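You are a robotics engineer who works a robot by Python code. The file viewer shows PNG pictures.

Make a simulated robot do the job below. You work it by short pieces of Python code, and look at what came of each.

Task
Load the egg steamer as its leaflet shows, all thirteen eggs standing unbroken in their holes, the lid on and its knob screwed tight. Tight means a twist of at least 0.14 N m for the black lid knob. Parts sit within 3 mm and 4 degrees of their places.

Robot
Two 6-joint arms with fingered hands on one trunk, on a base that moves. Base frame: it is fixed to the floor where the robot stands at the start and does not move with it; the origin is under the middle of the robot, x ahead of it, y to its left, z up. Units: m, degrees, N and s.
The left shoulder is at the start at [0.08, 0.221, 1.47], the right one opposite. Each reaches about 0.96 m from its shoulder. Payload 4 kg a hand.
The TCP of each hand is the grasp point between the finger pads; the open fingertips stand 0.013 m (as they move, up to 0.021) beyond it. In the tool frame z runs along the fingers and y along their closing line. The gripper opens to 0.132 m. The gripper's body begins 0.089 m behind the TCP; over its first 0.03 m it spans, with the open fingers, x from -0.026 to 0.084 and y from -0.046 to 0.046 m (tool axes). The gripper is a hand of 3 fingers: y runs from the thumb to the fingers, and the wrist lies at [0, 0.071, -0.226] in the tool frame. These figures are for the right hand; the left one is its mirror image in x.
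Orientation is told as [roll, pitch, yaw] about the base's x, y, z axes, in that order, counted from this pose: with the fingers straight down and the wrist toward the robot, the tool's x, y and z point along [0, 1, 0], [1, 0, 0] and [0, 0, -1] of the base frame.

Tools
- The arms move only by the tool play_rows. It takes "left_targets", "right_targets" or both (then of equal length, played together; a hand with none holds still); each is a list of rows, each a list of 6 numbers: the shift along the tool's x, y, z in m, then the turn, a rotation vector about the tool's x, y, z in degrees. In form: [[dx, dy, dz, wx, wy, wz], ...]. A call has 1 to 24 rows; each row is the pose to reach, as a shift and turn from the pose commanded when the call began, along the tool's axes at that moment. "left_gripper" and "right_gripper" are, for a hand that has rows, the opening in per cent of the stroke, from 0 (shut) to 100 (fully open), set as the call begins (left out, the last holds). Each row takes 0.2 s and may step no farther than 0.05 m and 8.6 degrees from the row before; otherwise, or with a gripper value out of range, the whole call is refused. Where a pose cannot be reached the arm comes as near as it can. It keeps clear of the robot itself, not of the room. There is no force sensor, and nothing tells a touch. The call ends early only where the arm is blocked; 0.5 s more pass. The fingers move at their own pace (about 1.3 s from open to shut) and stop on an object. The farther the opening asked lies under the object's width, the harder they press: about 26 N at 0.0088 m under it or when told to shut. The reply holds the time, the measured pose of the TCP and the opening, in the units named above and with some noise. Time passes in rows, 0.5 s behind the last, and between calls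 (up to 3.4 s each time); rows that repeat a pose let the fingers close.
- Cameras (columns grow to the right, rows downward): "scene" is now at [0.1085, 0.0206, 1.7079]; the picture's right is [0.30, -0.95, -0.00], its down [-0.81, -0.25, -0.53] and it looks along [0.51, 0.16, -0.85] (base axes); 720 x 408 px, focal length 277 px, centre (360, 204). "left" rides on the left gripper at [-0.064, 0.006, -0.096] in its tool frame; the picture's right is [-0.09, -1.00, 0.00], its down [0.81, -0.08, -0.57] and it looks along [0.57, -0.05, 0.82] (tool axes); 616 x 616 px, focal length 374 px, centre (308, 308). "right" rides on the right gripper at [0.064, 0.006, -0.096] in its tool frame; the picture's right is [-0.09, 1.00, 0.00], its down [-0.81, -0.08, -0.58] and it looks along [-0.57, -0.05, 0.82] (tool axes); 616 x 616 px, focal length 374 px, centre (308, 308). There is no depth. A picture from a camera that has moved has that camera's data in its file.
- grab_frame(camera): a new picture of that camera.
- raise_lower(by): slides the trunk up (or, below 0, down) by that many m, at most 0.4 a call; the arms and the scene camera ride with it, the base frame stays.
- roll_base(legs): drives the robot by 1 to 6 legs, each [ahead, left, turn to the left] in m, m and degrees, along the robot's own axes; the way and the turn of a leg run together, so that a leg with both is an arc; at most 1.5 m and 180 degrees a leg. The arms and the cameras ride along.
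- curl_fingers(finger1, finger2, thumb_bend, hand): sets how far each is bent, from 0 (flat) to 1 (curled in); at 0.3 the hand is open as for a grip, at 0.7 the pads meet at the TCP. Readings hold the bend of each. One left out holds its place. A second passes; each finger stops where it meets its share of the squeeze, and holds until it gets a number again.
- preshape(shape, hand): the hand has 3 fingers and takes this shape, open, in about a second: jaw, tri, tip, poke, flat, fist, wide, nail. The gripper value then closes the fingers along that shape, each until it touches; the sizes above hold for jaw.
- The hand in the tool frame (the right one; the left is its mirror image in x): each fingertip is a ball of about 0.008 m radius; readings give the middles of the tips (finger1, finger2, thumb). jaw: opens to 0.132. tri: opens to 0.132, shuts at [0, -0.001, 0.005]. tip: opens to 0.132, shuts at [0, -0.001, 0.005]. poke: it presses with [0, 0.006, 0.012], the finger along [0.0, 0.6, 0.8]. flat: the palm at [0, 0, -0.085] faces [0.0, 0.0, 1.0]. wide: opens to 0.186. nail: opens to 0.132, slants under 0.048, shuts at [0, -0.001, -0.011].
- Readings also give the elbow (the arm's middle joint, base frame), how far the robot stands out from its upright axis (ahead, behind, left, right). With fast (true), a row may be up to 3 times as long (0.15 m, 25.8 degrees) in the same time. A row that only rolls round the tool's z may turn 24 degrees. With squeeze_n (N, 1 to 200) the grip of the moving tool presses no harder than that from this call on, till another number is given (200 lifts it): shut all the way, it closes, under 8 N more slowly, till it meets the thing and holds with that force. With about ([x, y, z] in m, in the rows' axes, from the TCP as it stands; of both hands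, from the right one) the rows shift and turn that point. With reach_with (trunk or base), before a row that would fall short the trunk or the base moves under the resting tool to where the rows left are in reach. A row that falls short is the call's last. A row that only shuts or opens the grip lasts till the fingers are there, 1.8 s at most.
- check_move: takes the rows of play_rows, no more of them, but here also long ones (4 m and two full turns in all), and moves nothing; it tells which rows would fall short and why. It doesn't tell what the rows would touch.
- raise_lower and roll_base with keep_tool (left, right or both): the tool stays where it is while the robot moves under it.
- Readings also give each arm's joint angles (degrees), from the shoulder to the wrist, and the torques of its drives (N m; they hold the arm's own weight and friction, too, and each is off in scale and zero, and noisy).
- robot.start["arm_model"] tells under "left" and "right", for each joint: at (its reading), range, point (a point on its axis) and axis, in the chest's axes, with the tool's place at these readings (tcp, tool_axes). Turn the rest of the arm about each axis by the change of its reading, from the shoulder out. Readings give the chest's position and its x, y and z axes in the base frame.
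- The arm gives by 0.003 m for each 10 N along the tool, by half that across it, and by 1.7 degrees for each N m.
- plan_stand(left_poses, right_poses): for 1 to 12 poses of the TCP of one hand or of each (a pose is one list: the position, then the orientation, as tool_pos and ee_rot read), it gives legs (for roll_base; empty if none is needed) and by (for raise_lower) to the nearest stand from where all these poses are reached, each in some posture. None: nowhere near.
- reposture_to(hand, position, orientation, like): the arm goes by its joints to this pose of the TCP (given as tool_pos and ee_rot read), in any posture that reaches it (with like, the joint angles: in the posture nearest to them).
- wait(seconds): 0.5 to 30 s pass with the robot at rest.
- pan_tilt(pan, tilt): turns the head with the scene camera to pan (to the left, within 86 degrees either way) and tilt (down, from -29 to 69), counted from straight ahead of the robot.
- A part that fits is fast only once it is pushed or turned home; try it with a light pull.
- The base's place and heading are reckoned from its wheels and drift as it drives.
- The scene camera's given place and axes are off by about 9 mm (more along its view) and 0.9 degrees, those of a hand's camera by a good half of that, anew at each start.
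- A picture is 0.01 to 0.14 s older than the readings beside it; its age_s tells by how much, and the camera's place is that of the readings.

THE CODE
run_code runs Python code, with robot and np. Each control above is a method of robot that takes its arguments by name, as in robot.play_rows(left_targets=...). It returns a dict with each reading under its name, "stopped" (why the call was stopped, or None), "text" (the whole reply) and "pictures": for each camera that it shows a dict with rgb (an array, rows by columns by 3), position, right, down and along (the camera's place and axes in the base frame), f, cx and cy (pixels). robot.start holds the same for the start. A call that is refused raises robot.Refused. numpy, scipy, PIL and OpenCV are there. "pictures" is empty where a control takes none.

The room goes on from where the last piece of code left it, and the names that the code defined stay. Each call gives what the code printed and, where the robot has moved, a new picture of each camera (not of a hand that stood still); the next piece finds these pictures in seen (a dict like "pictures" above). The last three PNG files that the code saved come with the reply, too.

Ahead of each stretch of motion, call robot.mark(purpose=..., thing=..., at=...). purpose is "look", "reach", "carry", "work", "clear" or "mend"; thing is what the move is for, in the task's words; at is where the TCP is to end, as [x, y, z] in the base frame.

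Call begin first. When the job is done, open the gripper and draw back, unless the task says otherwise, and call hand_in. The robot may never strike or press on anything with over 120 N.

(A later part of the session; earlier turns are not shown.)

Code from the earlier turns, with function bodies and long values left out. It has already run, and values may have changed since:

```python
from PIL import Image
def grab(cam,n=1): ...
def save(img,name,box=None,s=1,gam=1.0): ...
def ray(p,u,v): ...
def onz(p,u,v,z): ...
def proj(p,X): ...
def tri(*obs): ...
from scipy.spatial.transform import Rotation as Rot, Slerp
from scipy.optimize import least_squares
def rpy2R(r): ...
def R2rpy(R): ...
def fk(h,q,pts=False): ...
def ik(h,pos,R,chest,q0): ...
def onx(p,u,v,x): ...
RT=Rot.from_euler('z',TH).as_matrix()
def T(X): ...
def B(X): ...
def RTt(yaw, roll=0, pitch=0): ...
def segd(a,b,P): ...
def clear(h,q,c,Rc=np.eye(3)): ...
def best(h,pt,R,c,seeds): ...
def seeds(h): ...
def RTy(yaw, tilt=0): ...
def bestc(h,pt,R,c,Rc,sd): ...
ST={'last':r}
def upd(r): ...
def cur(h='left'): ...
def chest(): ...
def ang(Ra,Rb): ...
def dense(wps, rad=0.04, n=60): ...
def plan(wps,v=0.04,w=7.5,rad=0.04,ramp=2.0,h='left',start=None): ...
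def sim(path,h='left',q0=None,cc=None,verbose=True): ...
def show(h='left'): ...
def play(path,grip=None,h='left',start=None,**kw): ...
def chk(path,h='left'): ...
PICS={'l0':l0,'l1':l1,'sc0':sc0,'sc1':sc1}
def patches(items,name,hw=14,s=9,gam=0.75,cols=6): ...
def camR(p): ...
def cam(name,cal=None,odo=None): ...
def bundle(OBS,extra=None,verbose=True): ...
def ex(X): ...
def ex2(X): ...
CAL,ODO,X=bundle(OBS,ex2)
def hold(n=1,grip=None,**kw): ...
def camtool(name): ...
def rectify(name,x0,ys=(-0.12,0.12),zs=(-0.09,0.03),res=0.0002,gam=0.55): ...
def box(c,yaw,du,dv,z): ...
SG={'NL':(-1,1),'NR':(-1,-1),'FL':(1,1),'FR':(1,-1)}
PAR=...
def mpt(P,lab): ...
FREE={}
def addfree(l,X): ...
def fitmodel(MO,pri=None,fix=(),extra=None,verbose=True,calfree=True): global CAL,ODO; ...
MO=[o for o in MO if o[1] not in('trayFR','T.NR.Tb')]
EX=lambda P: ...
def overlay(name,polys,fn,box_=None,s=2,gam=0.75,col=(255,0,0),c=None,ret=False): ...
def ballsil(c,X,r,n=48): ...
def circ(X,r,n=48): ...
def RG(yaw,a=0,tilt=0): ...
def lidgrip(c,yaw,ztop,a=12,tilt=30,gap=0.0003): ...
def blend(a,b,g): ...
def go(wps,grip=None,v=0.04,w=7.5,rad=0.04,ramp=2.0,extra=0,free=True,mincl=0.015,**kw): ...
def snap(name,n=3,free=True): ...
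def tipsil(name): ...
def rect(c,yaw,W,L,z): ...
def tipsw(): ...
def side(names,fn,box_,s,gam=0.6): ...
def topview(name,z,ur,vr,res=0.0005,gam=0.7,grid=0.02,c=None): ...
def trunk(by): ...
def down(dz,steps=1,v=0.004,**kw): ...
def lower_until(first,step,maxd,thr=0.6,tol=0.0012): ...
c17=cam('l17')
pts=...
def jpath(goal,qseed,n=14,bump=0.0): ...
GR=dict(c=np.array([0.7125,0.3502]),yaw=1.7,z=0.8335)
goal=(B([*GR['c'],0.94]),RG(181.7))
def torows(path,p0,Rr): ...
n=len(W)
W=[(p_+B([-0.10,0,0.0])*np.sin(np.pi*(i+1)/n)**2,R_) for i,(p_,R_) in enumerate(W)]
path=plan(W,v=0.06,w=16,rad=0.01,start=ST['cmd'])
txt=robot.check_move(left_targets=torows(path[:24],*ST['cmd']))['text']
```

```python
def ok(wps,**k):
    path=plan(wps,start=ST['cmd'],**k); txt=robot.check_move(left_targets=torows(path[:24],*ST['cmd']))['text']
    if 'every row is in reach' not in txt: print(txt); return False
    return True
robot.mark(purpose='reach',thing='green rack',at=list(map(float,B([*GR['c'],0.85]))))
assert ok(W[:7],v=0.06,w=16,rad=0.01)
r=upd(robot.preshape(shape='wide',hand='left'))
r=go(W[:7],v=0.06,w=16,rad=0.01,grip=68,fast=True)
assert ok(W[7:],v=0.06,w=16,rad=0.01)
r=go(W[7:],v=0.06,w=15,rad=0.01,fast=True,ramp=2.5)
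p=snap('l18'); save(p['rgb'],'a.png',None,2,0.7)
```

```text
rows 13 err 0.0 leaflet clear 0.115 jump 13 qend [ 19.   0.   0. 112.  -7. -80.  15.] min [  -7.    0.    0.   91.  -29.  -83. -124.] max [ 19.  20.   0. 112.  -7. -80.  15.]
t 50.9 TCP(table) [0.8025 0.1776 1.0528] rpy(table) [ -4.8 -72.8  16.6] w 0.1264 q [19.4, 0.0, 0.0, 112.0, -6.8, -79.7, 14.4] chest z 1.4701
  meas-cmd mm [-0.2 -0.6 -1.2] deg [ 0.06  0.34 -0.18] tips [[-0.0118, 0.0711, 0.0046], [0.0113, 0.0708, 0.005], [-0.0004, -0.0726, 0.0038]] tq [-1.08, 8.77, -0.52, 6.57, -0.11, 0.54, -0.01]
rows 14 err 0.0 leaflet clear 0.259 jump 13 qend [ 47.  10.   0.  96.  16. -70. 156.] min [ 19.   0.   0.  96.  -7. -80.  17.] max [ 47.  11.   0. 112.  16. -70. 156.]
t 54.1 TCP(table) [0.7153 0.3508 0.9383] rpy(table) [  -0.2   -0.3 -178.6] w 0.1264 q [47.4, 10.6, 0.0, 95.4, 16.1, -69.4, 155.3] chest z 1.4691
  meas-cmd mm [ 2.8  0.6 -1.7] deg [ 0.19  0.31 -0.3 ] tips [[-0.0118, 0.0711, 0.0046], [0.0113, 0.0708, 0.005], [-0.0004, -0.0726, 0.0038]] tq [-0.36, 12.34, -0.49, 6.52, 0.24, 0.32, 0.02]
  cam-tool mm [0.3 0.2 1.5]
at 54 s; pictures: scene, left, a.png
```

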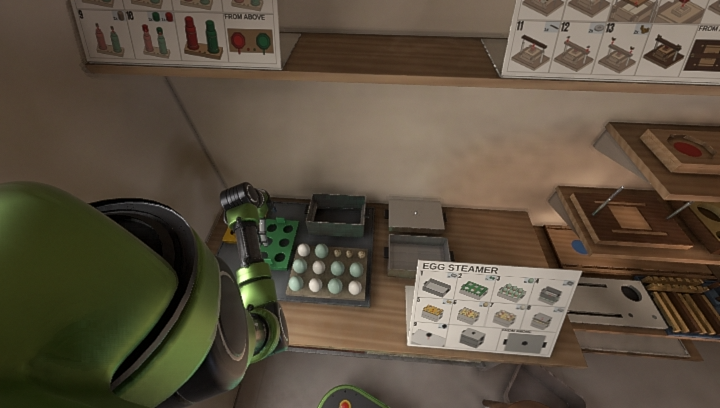

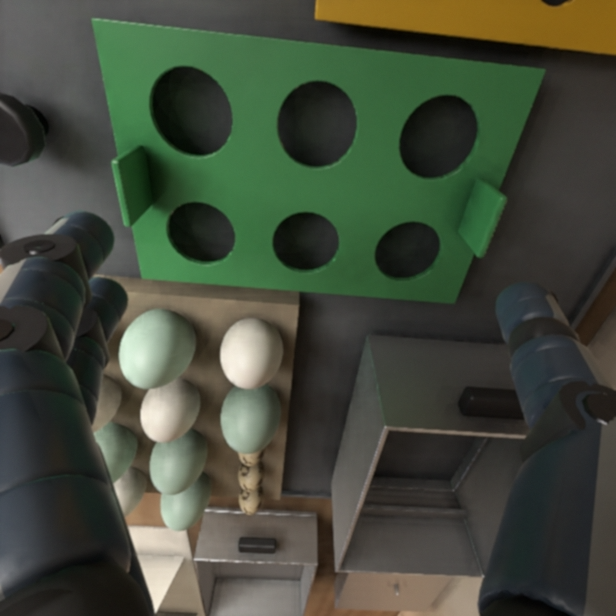

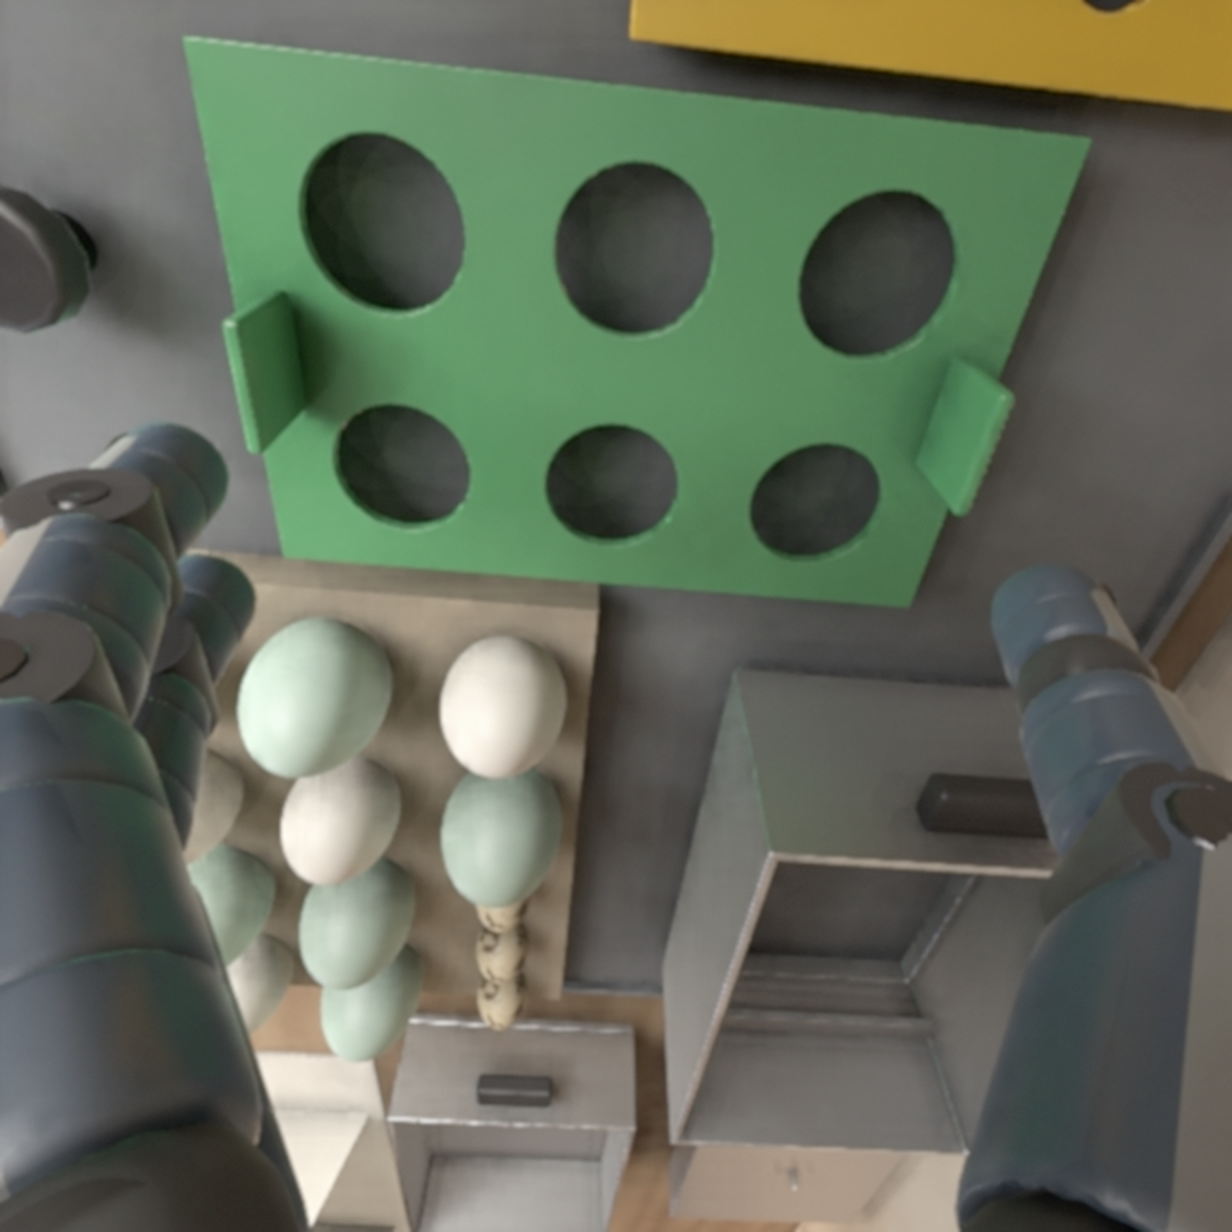

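```python
DIM={'G':('GL','GW'),'Y':('GL','GW')}
def mpt(P,lab):
    if lab in FREE: return np.array([P[lab+k] for k in '012'])
    o,cn,zz=lab.split('.')
    if cn=='C': a=b=0
    else: a,b=SG[cn]
    z=P['zl']+P['hs'] if zz=='top' else P[zz]
    du,dv=DIM.get(o,('W','L'))
    return box((P[o+'u'],P[o+'v']),P[o+'y'],a*P[du]/2,b*P[dv]/2,z)
PAR.update(Gu=0.7125,Gv=0.35,Gy=1.7,Gz=0.8335,GL=0.204,GW=0.132,Pu=0.7072,Pv=-0.18,Py=1.6)
n18=[('l18','G.NL.Gz',91.8,18.3),('l18','G.FL.Gz',546,69),('l18','G.FR.Gz',455.5,303.5),('l18','G.NR.Gz',141.3,278.7),('l18','T.NL.Tz',385,426.5),('l18','T.NR.Tz',335,571.5),('l18','T.FR.Tz',484,576.5),('l18','bFL',299.5,306),('l18','P.NL.zs',193,559.5),('l18','P.FL.zs',318,563.5),('l18','P.NL.zt',205,508.5),('l18','P.FL.zt',317,512.5)]
patches(n18,'a.png')
MO+=n18+[('l1','G.NR.Gz',402.5,36.3),('l1','G.FR.Gz',451.5,287),('l1','G.FL.Gz',606.5,241.3),('l17','P.NL.zs',111.5,32.5),('l17','P.FL.zs',360.7,174.5),('l17','P.FR.zs',229.7,374.3)]
def fm(**k):
    global PAR
    fitmodel(MO,extra=EX,verbose=False,**k)
    print('cal',CAL,'odo',ODO); print({k:round(float(v),4) for k,v in PAR.items() if k[:-1] not in FREE})
    for o in MO:
        e=proj(cam(o[0]),mpt(PAR,o[1]))-o[2:4]
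        if abs(e).max()>2.0: print(o,e.round(1))
fm()
c18=cam('l18'); zg=PAR['Gz']
def loc(X,c,yaw):
    a=np.radians(yaw); d=X[:2]-np.array(c); return np.array([d[0]*np.cos(a)+d[1]*np.sin(a),-d[0]*np.sin(a)+d[1]*np.cos(a),X[2]])
gc=(PAR['Gu'],PAR['Gv'])
print('tab bases',[loc(onz(c18,*uv,zg),gc,PAR['Gy']) for uv in ((144,146),(154.5,201),(476,178),(457.5,231))])
print('tab tops',[loc(onz(c18,*uv,zg+0.03),gc,PAR['Gy']) for uv in ((117.5,160),(130,226.5),(503,195),(478.5,257))])
```

```text
cal [-0.0032 -0.0025 -0.0031 -0.6736  0.171  -0.0995] odo [-0.0013 -0.0018  0.2254]
{'W': 0.1419, 'L': 0.2134, 'zt': 0.8, 'zs': 0.8565, 'zl': 0.8901, 'Au': 0.707, 'Av': -0.1799, 'Ay': 1.7627, 'Bu': 0.7071, 'Bv': -0.1799, 'By': 1.6465, 'Tu': 0.8455, 'Tv': 0.1339, 'Ty': 1.5986, 'Tz': 0.8969, 'Tb': 0.8094, 'hs': 0.012, 'Gu': 0.714, 'Gv': 0.3508, 'Gy': 1.8213, 'Gz': 0.83, 'GL': 0.2066, 'GW': 0.1334, 'Pu': 0.7071, 'Pv': -0.1788, 'Py': 1.7694}
('l2', 'T.FR.Tz', 440.5, 318.5) [-3.3  0.5]
('l9', 'bFR', 381, 101) [ 1.1 -2.7]
('l9', 'T.NR.Tz', 502, 167) [ 1.9 -2.9]
('l2', 'A.NL.zl', 25.5, 40) [-2.2  0.3]
('l2', 'A.NL.zt', 101.5, 36.5) [-0.6  2.7]
('l3', 'A.FL.zs', 487.5, 30.5) [-0.1  2.5]
('l9', 'B.NL.zl', 185.3, 174) [-0.7 -2.8]
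('l9', 'B.FL.zt', 369, 206) [-0.4 -2.5]
('l7', 'B.NL.zs', 182.5, 66.5) [2.1 0.5]
tab bases [array([-0.0893,  0.0152,  0.83  ]), array([-0.0882, -0.014 ,  0.83  ]), array([0.0879, 0.015 , 0.83  ]), array([ 0.0878, -0.016 ,  0.83  ])]
tab tops [array([-0.0904,  0.0156,  0.86  ]), array([-0.0907, -0.0166,  0.86  ]), array([0.0895, 0.016 , 0.86  ]), array([ 0.0897, -0.0173,  0.86  ])]
at 54 s; pictures: a.png
```

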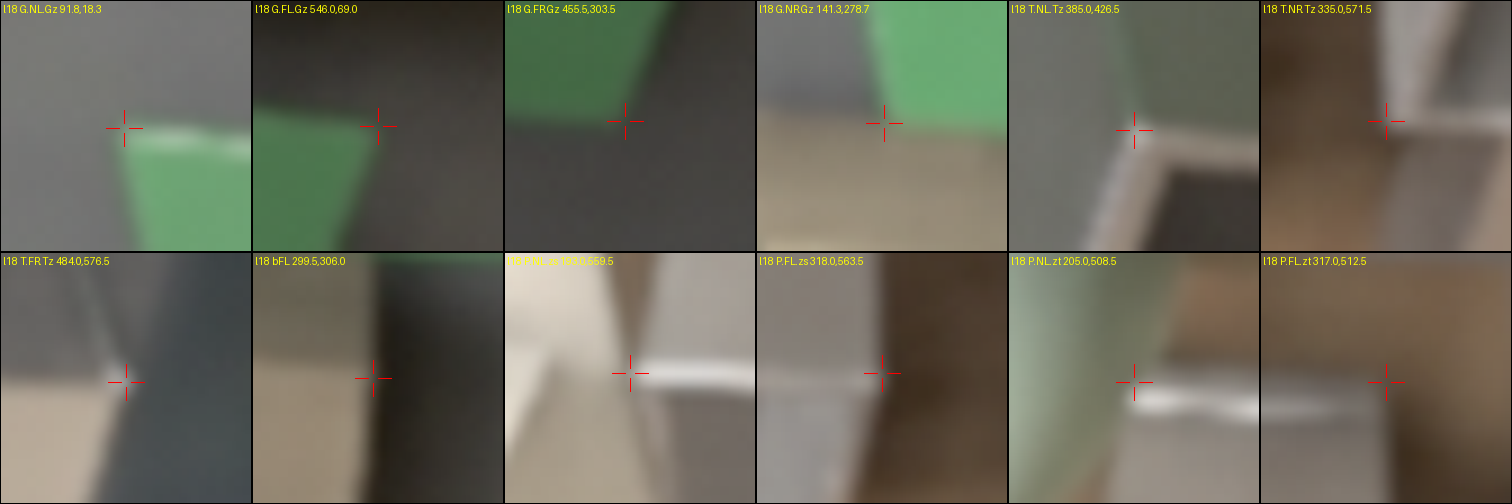

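```python
GG=(B([PAR['Gu'],PAR['Gv'],0.850]),RG(180+PAR['Gy']))
r=go([GG],v=0.03)
p=snap('l19'); tq0=r['left_joint torques']
r=go([ST['cmd']],grip=79,free=False,squeeze_n=200)
p=snap('l20',free=False); print(tipsw())
def rackpoly(c,yaw,z,W=None,L=None,holes=True):
    W=W or PAR['GW']; L=L or PAR['GL']
    return [rect(c,yaw,L,W,z)]+([circ(box(c,yaw,a*0.0625,b*0.0325,z),0.0197) for a in(-1,0,1) for b in(-1,1)] if holes else [])
overlay('l20',tipsil('l20')+rackpoly(gc,PAR['Gy'],PAR['Gz']),'a.png')
```

```text
rows 5 err 0.0 leaflet clear 0.351 jump 5 qend [ 47.  10.   0.  82.  18. -56. 152.] min [ 47.  10.   0.  82.  16. -69. 152.] max [ 47.  10.   0.  95.  18. -56. 156.]
t 55.8 TCP(table) [0.7148 0.3515 0.8501] rpy(table) [  -0.3    0.  -178.1] w 0.1264 q [47.4, 9.8, 0.0, 81.5, 18.3, -55.0, 150.8] chest z 1.4691
  meas-cmd mm [0.8 0.7 0.1] deg [0.3  0.01 0.08] tips [[-0.0118, 0.0711, 0.0046], [0.0113, 0.0708, 0.005], [-0.0004, -0.0726, 0.0038]] tq [-0.83, 11.58, -0.45, 7.23, 0.28, 0.47, -0.03]
  cam-tool mm [-0.3 -0.   0.2]
rows 3 err 0.0 leaflet clear 0.351 jump 1 qend [ 47.  10.   0.  82.  18. -56. 152.] min [ 47.  10.   0.  82.  18. -56. 152.] max [ 47.  10.   0.  82.  18. -56. 152.]
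t 57.7 TCP(table) [0.7149 0.3515 0.8499] rpy(table) [  -0.3    0.1 -178.1] w 0.1464 q [47.4, 9.7, 0.0, 81.6, 18.4, -54.9, 150.7] chest z 1.4691
  meas-cmd mm [ 0.7  0.5 -0.1] deg [ 0.23 -0.09  0.06] tips [[-0.012, 0.0795, 0.0026], [0.012, 0.0783, 0.002], [-0.0004, -0.0793, 0.0017]] tq [-0.8, 12.43, -0.29, 6.84, 0.27, 0.38, -0.06]
  cam-tool mm [-0.3 -0.1  0.3]
[[0.635  0.3609 0.8472]
 [0.637  0.3369 0.8477]
 [0.7941 0.3545 0.8483]]
at 58 s; pictures: scene, left, a.png
```

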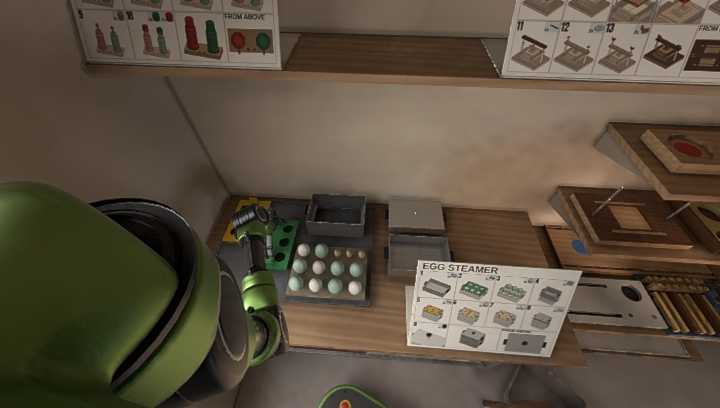

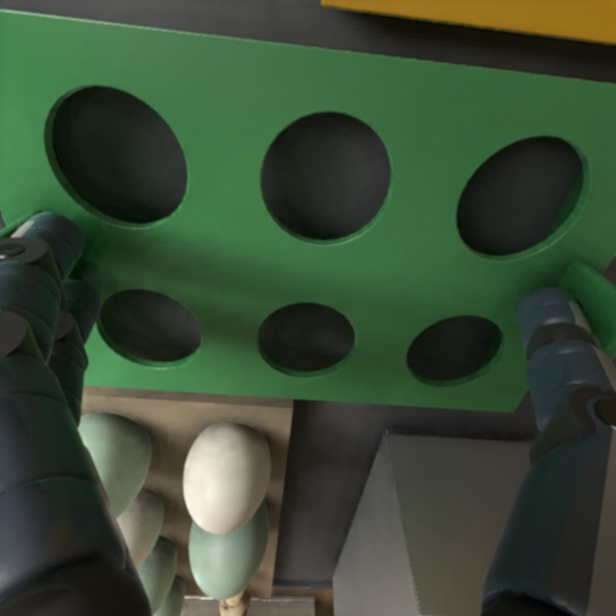

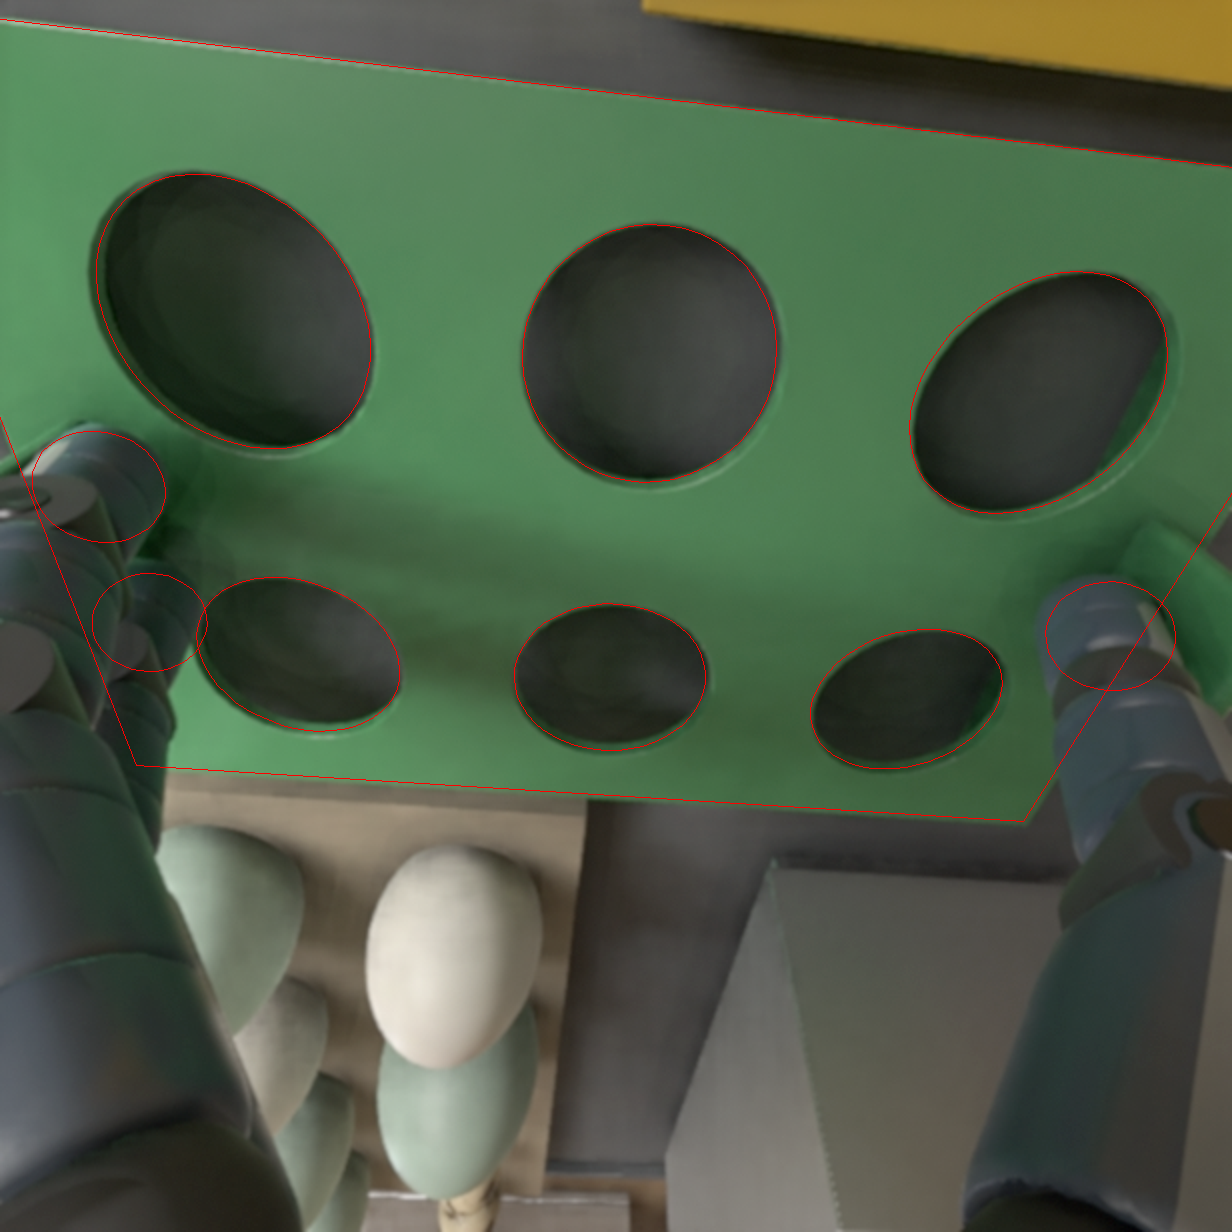

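```python
from scipy.ndimage import map_coordinates, gaussian_filter1d
def feat(name,kind):
    f=PICS[name]['f32']; R_,G_,B_=f[...,0],f[...,1],f[...,2]
    if kind=='g': return (G_-(R_+B_)/2), (G_-(R_+B_)/2)/(G_+12)
    if kind=='y': return ((R_+G_)/2-B_), ((R_+G_)/2-B_)/((R_+G_)/2+12)
def rackshape(D):
    P=[];N=[]; L,W=D['L'],D['W']
    for s in (-1,1):
        for t in np.linspace(-0.48,0.48,40): P.append((t*L,s*W/2)); N.append((0,s))
        for t in np.linspace(-0.47,0.47,24):
            if abs(t*W)>0.02: P.append((s*L/2,t*W)); N.append((s,0))
    for (x,y,r_) in D['holes'](D):
        for a in np.linspace(0,2*np.pi,28,endpoint=False): P.append((x+r_*np.cos(a),y+r_*np.sin(a))); N.append((-np.cos(a),-np.sin(a)))
    return np.array(P),np.array(N,float)
def poseM(x): return np.array(x[:3]),Rot.from_euler('xyz',x[3:6],degrees=True).as_matrix()
def silpts(D,x,c):
    P,N=rackshape(D); o,R=poseM(x); P3=np.c_[P,np.zeros(len(P))]@R.T+o; N3=np.c_[N,np.zeros(len(N))]@R.T
    vis=((c['position']-P3)*N3).sum(1)>0; P3=P3-vis[:,None]*R[:,2]*D['t']
    T3=np.cross(R[:,2],N3); uv=proj(c,P3); tg=proj(c,P3+T3*1e-4)-uv; n=np.c_[tg[:,1],-tg[:,0]]; n/=np.linalg.norm(n,axis=1)[:,None]
    n*=np.sign(((proj(c,P3+N3*1e-4)-uv)*n).sum(1))[:,None]; return uv,n
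def findedges(name,kind,uv,n,w):
    F,Fn=feat(name,kind); s=np.arange(-w-3,w+3.01,0.25); xy=uv[:,None,:]+s[None,:,None]*n[:,None,:]-0.5
    pr=map_coordinates(F,[xy[...,1],xy[...,0]],order=1,mode='nearest'); pn=map_coordinates(Fn,[xy[...,1],xy[...,0]],order=1,mode='nearest')
    g=-gaussian_filter1d(pr,3,axis=1,order=1); k=g[:,12:-12].argmax(1)+12; i=np.arange(len(uv))
    thr={'g':0.2,'y':0.42}[kind]
    good=(pn[i,k-12]>thr)&(pn[i,k+12]<thr*0.9)&(pn[i,k-12]-pn[i,k+12]>thr*0.6)&(k>12)&(k<len(s)-13)&(uv.min(1)>4)&(uv.max(1)<612)
    return uv+s[k][:,None]*n,good
def fitrack(names,D,x0,kind,free=(0,1,2,5),dfree=(),cams=None,ws=(10,4,2.5),verbose=True):
    x=np.array(x0,float); D=dict(D); cams=cams or [cam(n) for n in names]; free=list(free)
    for w in ws:
        E=[]
        for n,c in zip(names,cams):
            uv,nr=silpts(D,x,c); e,g=findedges(n,kind,uv,nr,w); E.append((e,g,nr))
        def f(z):
            xx=x.copy(); xx[free]=z[:len(free)]; DD=dict(D); DD.update(zip(dfree,z[len(free):]))
            return np.concatenate([(((silpts(DD,xx,c)[0]-e)*nr).sum(1))[g] for c,(e,g,nr) in zip(cams,E)])
        s=least_squares(f,np.r_[x[free],[D[k] for k in dfree]],loss='cauchy',f_scale=max(w/5,0.6),x_scale=np.r_[np.array([.001]*3+[.3]*3)[free],[.001]*len(dfree)])
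        x[free]=s.x[:len(free)]; D.update(zip(dfree,s.x[len(free):]))
    if verbose: print('rack',x.round(4),{k:round(D[k],4) for k in dfree},'n',len(s.fun),'mad',np.median(abs(s.fun)).round(2))
    return x,D
DG=dict(L=0.2055,W=0.133,t=0.003,pu=0.0625,pv=0.0322,r=0.0198,holes=lambda D:[(a*D['pu'],b*D['pv'],D['r']) for a in(-1,0,1) for b in(-1,1)])
x0=[*gc,0.8315,0,0,1.8]
xg,DG=fitrack(['l18','l19'],DG,x0,'g',dfree=('L','W','pu','pv','r','t'))
for n in ('l1','l18','l19','l20'): fitrack([n],DG,xg,'g',free=range(6))
robot.mark(purpose='carry',thing='green rack',at=list(map(float,B([0.707,-0.179,0.85]))))
c=ST['cmd']; r=go([(c[0]+[0,0,0.02],c[1])],v=0.01)
p=snap('l21'); x=xg.copy(); x[2]+=0.02; fitrack(['l21'],DG,x,'g',free=range(6))
```

```text
rack [0.7132 0.351  0.8316 0.     0.     1.6856] {'L': np.float64(0.2049), 'W': np.float64(0.1327), 'pu': np.float64(0.0624), 'pv': np.float64(0.0322), 'r': np.float64(0.02), 't': np.float64(0.0035)} n 409 mad 0.24
rack [ 0.7131  0.351   0.8316  0.099  -0.0738  1.694 ] {} n 190 mad 0.24
rack [ 0.7132  0.3509  0.8317  0.1604 -0.3092  1.7678] {} n 237 mad 0.23
rack [ 0.7131  0.351   0.8316 -0.0445 -0.1283  1.6918] {} n 172 mad 0.21
rack [ 0.7145  0.3512  0.8318  0.0038 -0.0223  1.76  ] {} n 182 mad 0.24
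rows 5 err 0.0 leaflet clear 0.351 jump 1 qend [ 47.  10.   0.  86.  17. -59. 153.] min [ 47.  10.   0.  83.  17. -59. 152.] max [ 47.  10.   0.  86.  18. -56. 153.]
t 59.4 TCP(table) [0.7142 0.3516 0.8695] rpy(table) [  -0.3    0.  -178. ] w 0.1431 q [47.4, 9.6, 0.0, 84.9, 17.6, -58.0, 152.0] chest z 1.4691
  meas-cmd mm [-0.   0.6 -0.5] deg [0.22 0.01 0.16] tips [[-0.012, 0.0795, 0.0026], [0.012, 0.0783, 0.002], [-0.0004, -0.0793, 0.0017]] tq [-0.38, 13.06, -0.37, 7.51, 0.27, 0.45, -0.07]
  cam-tool mm [ 0.2 -1.3 -1. ]
rack [0.7138 0.3508 0.851  0.1661 0.2418 1.7055] {} n 222 mad 0.24
at 59 s; pictures: scene, left
```

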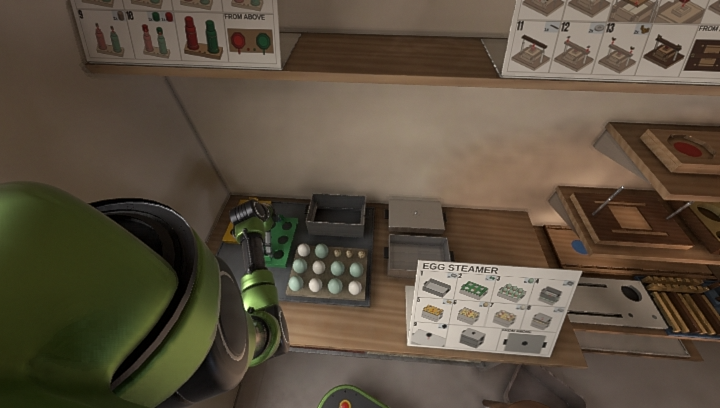

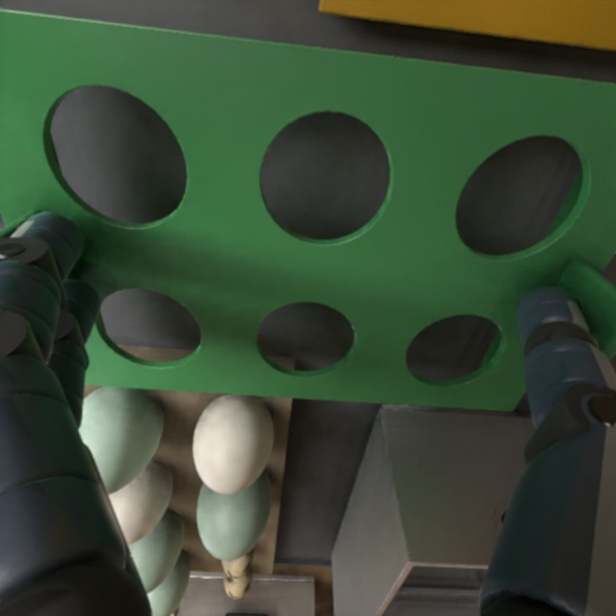

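```python
def inhand(name,x):
    tp,tR=PICS[name]['tool']; o,R=poseM(x); return tR.T@(B(o)-tp), tR.T@RT@R
def toolfor(ih,c,yaw,z):
    Ro=RT@Rot.from_euler('z',yaw,degrees=True).as_matrix(); Rt=Ro@ih[1].T; return B([*c,z])-Rt@ih[0],Rt
x21,_=fitrack(['l21'],DG,x,'g',free=range(6)); IH=inhand('l21',x21); print(IH)
PC=np.array([0.7071,-0.1792]); PY=1.7
g=toolfor(IH,PC,PY-90,0.898); print(T(g[0]),R2rpy(RT.T@g[1]))
c=ST['cmd']
Wp=[(B([0.714,0.345,0.975]),c[1]),(B([0.707,-0.16,0.975]),g[1]),g]
assert ok(Wp,v=0.04,rad=0.05)
r=go(Wp,v=0.04,rad=0.05,ramp=2.5)
p=snap('l22'); x22,_=fitrack(['l22'],DG,[*PC,0.898,0,0,PY-90],'g',free=range(6))
overlay('l22',[rect(PC,PY,PAR['W'],PAR['L'],0.8562),rect(PC,PY,PAR['W']-0.006,PAR['L']-0.006,0.8562)],'a.png')
```

```text
rack [0.7138 0.3508 0.851  0.1661 0.2418 1.7055] {} n 222 mad 0.24
(array([0.0003, 0.0005, 0.0183]), array([[ 0.0041, -1.    , -0.0006],
       [-1.    , -0.004 , -0.0044],
       [ 0.0044,  0.0006, -1.    ]]))
[ 0.7074 -0.1796  0.9163] [-0.0342  0.2528 91.9319]
rows 19 err 0.0 leaflet clear 0.077 jump 7 qend [ -8.  25.   0.  72.  34. -75. 119.] min [ -8.   7.   0.  72.  15. -85. 119.] max [ 47.  25.   0. 107.  34. -60. 157.]
t 64.0 TCP(table) [ 0.7083 -0.1811  0.9168] rpy(table) [ 0.1  0.6 91.9] w 0.1299 q [-7.7, 24.0, 0.0, 72.6, 35.1, -75.4, 118.9] chest z 1.4694
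  meas-cmd mm [ 0.9 -1.5  0.5] deg [-0.35  0.12 -0.03] tips [[-0.012, 0.0755, -0.0004], [0.0125, 0.0756, 0.0005], [0.0001, -0.081, 0.0007]] tq [-0.49, 16.22, -0.33, 7.42, 0.6, 0.35, -0.07]
  cam-tool mm [-1.8  0.8  0.1]
rack [  0.7081  -0.1832   0.8984   1.4694  -1.4539 -88.6487] {} n 224 mad 0.4
at 64 s; pictures: scene, left, a.png
```

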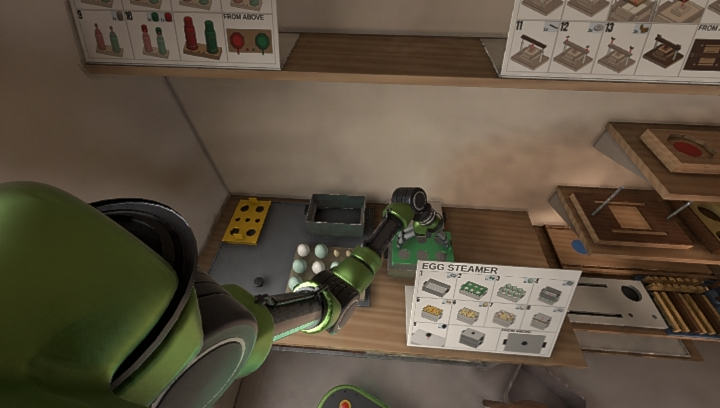

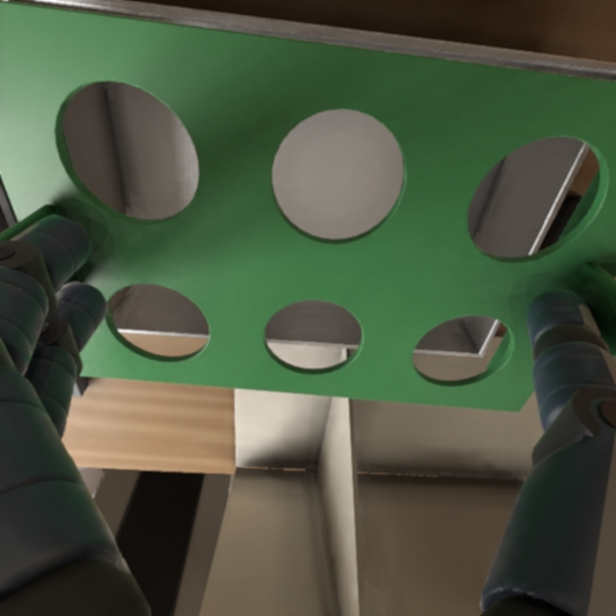

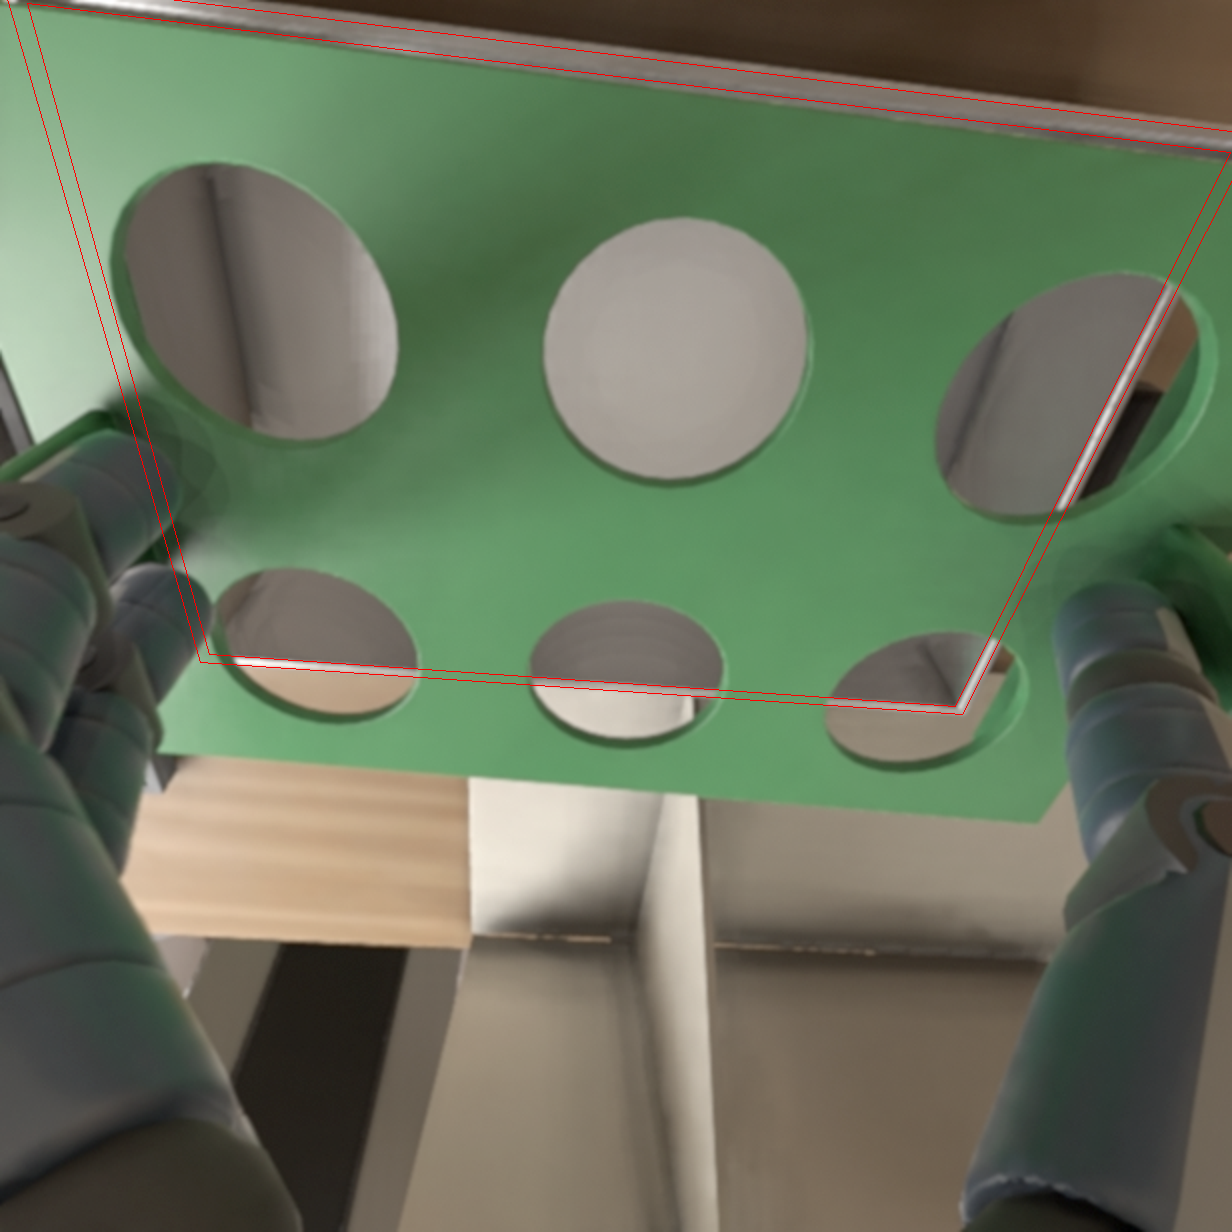

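```python
print(ST['last']['left_bend'])
PC=np.array([0.7073,-0.1792])
def correct(name,x,c,yaw,z):
    # move the commanded pose by the rigid motion that takes the seen part to its aim
    o,R=poseM(x); dR=RT@Rot.from_euler('z',yaw,degrees=True).as_matrix()@R.T@RT.T; cm=ST['cmd']
    return B([*c,z])+dR@(cm[0]-B(o)),dR@cm[1]
p=snap('l23'); x23,_=fitrack(['l23'],DG,x22,'g',free=range(6))
g=correct('l23',x23,PC,PY-90,0.889); g2=correct('l23',x23,PC,PY-90,0.867)
r=go([g,g2],v=0.012,rad=0.004); print(r['left_bend'])
p=snap('l24'); x24,_=fitrack(['l24'],DG,[*PC,0.867,0,0,PY-90],'g',free=range(6))
overlay('l24',[rect(PC,PY,PAR['W'],PAR['L'],0.8562),rect(PC,PY,PAR['W']-0.006,PAR['L']-0.006,0.8562)],'a.png')
```

```text
[0.29, 0.29, 0.31]
  cam-tool mm [0.9 0.8 0.7]
rack [  0.7085  -0.184    0.8984   1.3796  -1.7822 -88.3478] {} n 228 mad 0.44
rows 5 err 0.0 leaflet clear 0.067 jump 2 qend [ -8.  26.   0.  65.  34. -73. 117.] min [ -8.  25.   0.  65.  34. -76. 117.] max [ -8.  26.   0.  71.  34. -73. 119.]
t 70.0 TCP(table) [ 0.708  -0.1777  0.8875] rpy(table) [ 1.2 -1.4 91.9] w 0.1426 q [-7.9, 25.4, 0.0, 65.7, 34.5, -72.4, 117.0] chest z 1.4694
  meas-cmd mm [ 1.2 -2.   2.3] deg [-0.04 -0.17 -0.04] tips [[-0.0114, 0.0783, 0.0049], [0.012, 0.0791, 0.0024], [0.0, -0.0788, 0.0013]] tq [-0.54, 16.76, -0.38, 7.12, 0.55, 0.2, -0.01]
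[0.25, 0.26, 0.31]
  cam-tool mm [-0.1  0.3 -1.6]
rack [  0.7083  -0.1772   0.8645   4.8527  -0.9069 -88.5139] {} n 218 mad 0.29
at 70 s; pictures: scene, left, a.png
```

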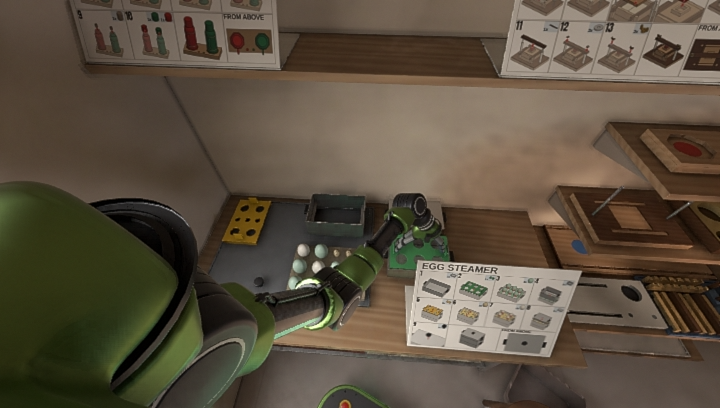

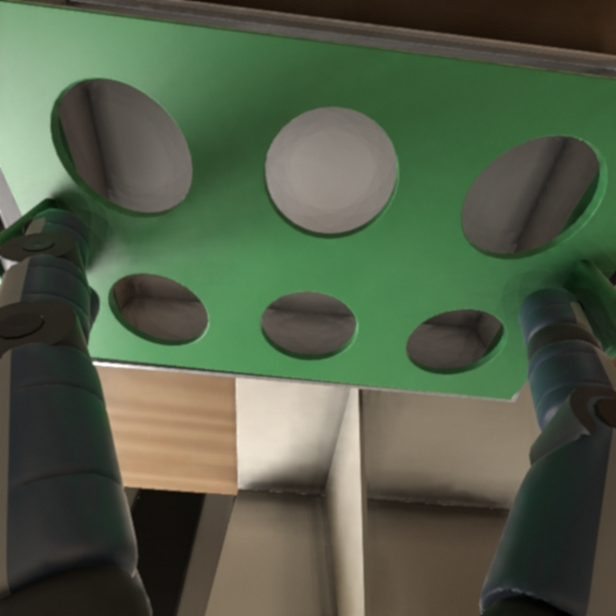

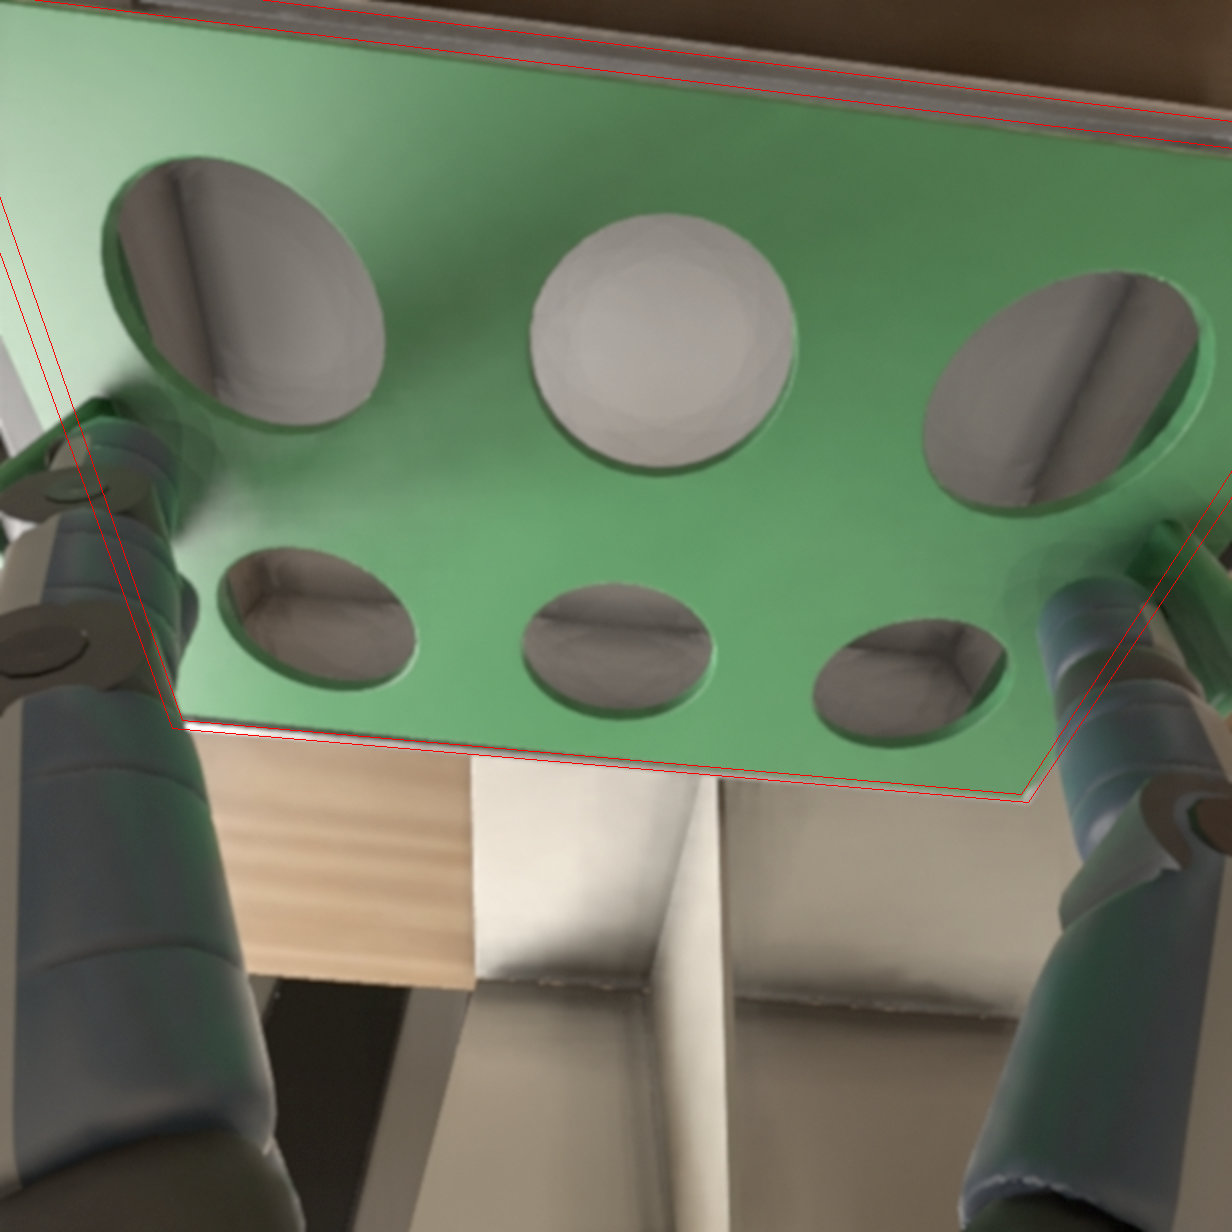

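```python
PCn=np.array([0.7082,-0.1796])
g=correct('l24',x24,PCn,PY-90,0.862); g2=correct('l24',x24,PCn,PY-90,0.8335)
r=go([g,g2],v=0.01,w=3,rad=0.003,ramp=1.5); print(r['left_bend'])
p=snap('l25'); x25,_=fitrack(['l25'],DG,[*PC,0.8335,0,0,PY-90],'g',free=range(6),ws=(16,8,4,2.5))
overlay('l25',[rect(PC,PY,PAR['W'],PAR['L'],0.8562),rect(PC,PY,PAR['W']-0.006,PAR['L']-0.006,0.8562)],'a.png')
```

```text
rows 6 err 0.0 leaflet clear 0.066 jump 4 qend [ -7.  32.   0.  51.  37. -70. 114.] min [ -8.  27.   0.  51.  35. -74. 114.] max [ -7.  32.   0.  64.  37. -70. 118.]
t 71.9 TCP(table) [ 0.7091 -0.1799  0.8559] rpy(table) [ 6.2 -2.1 91.8] w 0.1438 q [-7.3, 30.7, 0.0, 52.0, 37.3, -69.8, 114.1] chest z 1.4694
  meas-cmd mm [ 0.2 -0.9  1.1] deg [-0.27  0.01 -0.14] tips [[-0.0123, 0.0786, 0.0006], [0.012, 0.0783, 0.0015], [-0.0007, -0.0807, 0.0]] tq [-1.04, 18.48, -0.37, 6.69, 0.73, 0.07, -0.01]
[0.27, 0.26, 0.32]
  cam-tool mm [-0.9 -1.   0.3]
rack [  0.7066  -0.1811   0.8337   0.4845  -1.3365 -88.1669] {} n 155 mad 0.52
at 72 s; pictures: scene, left, a.png
```

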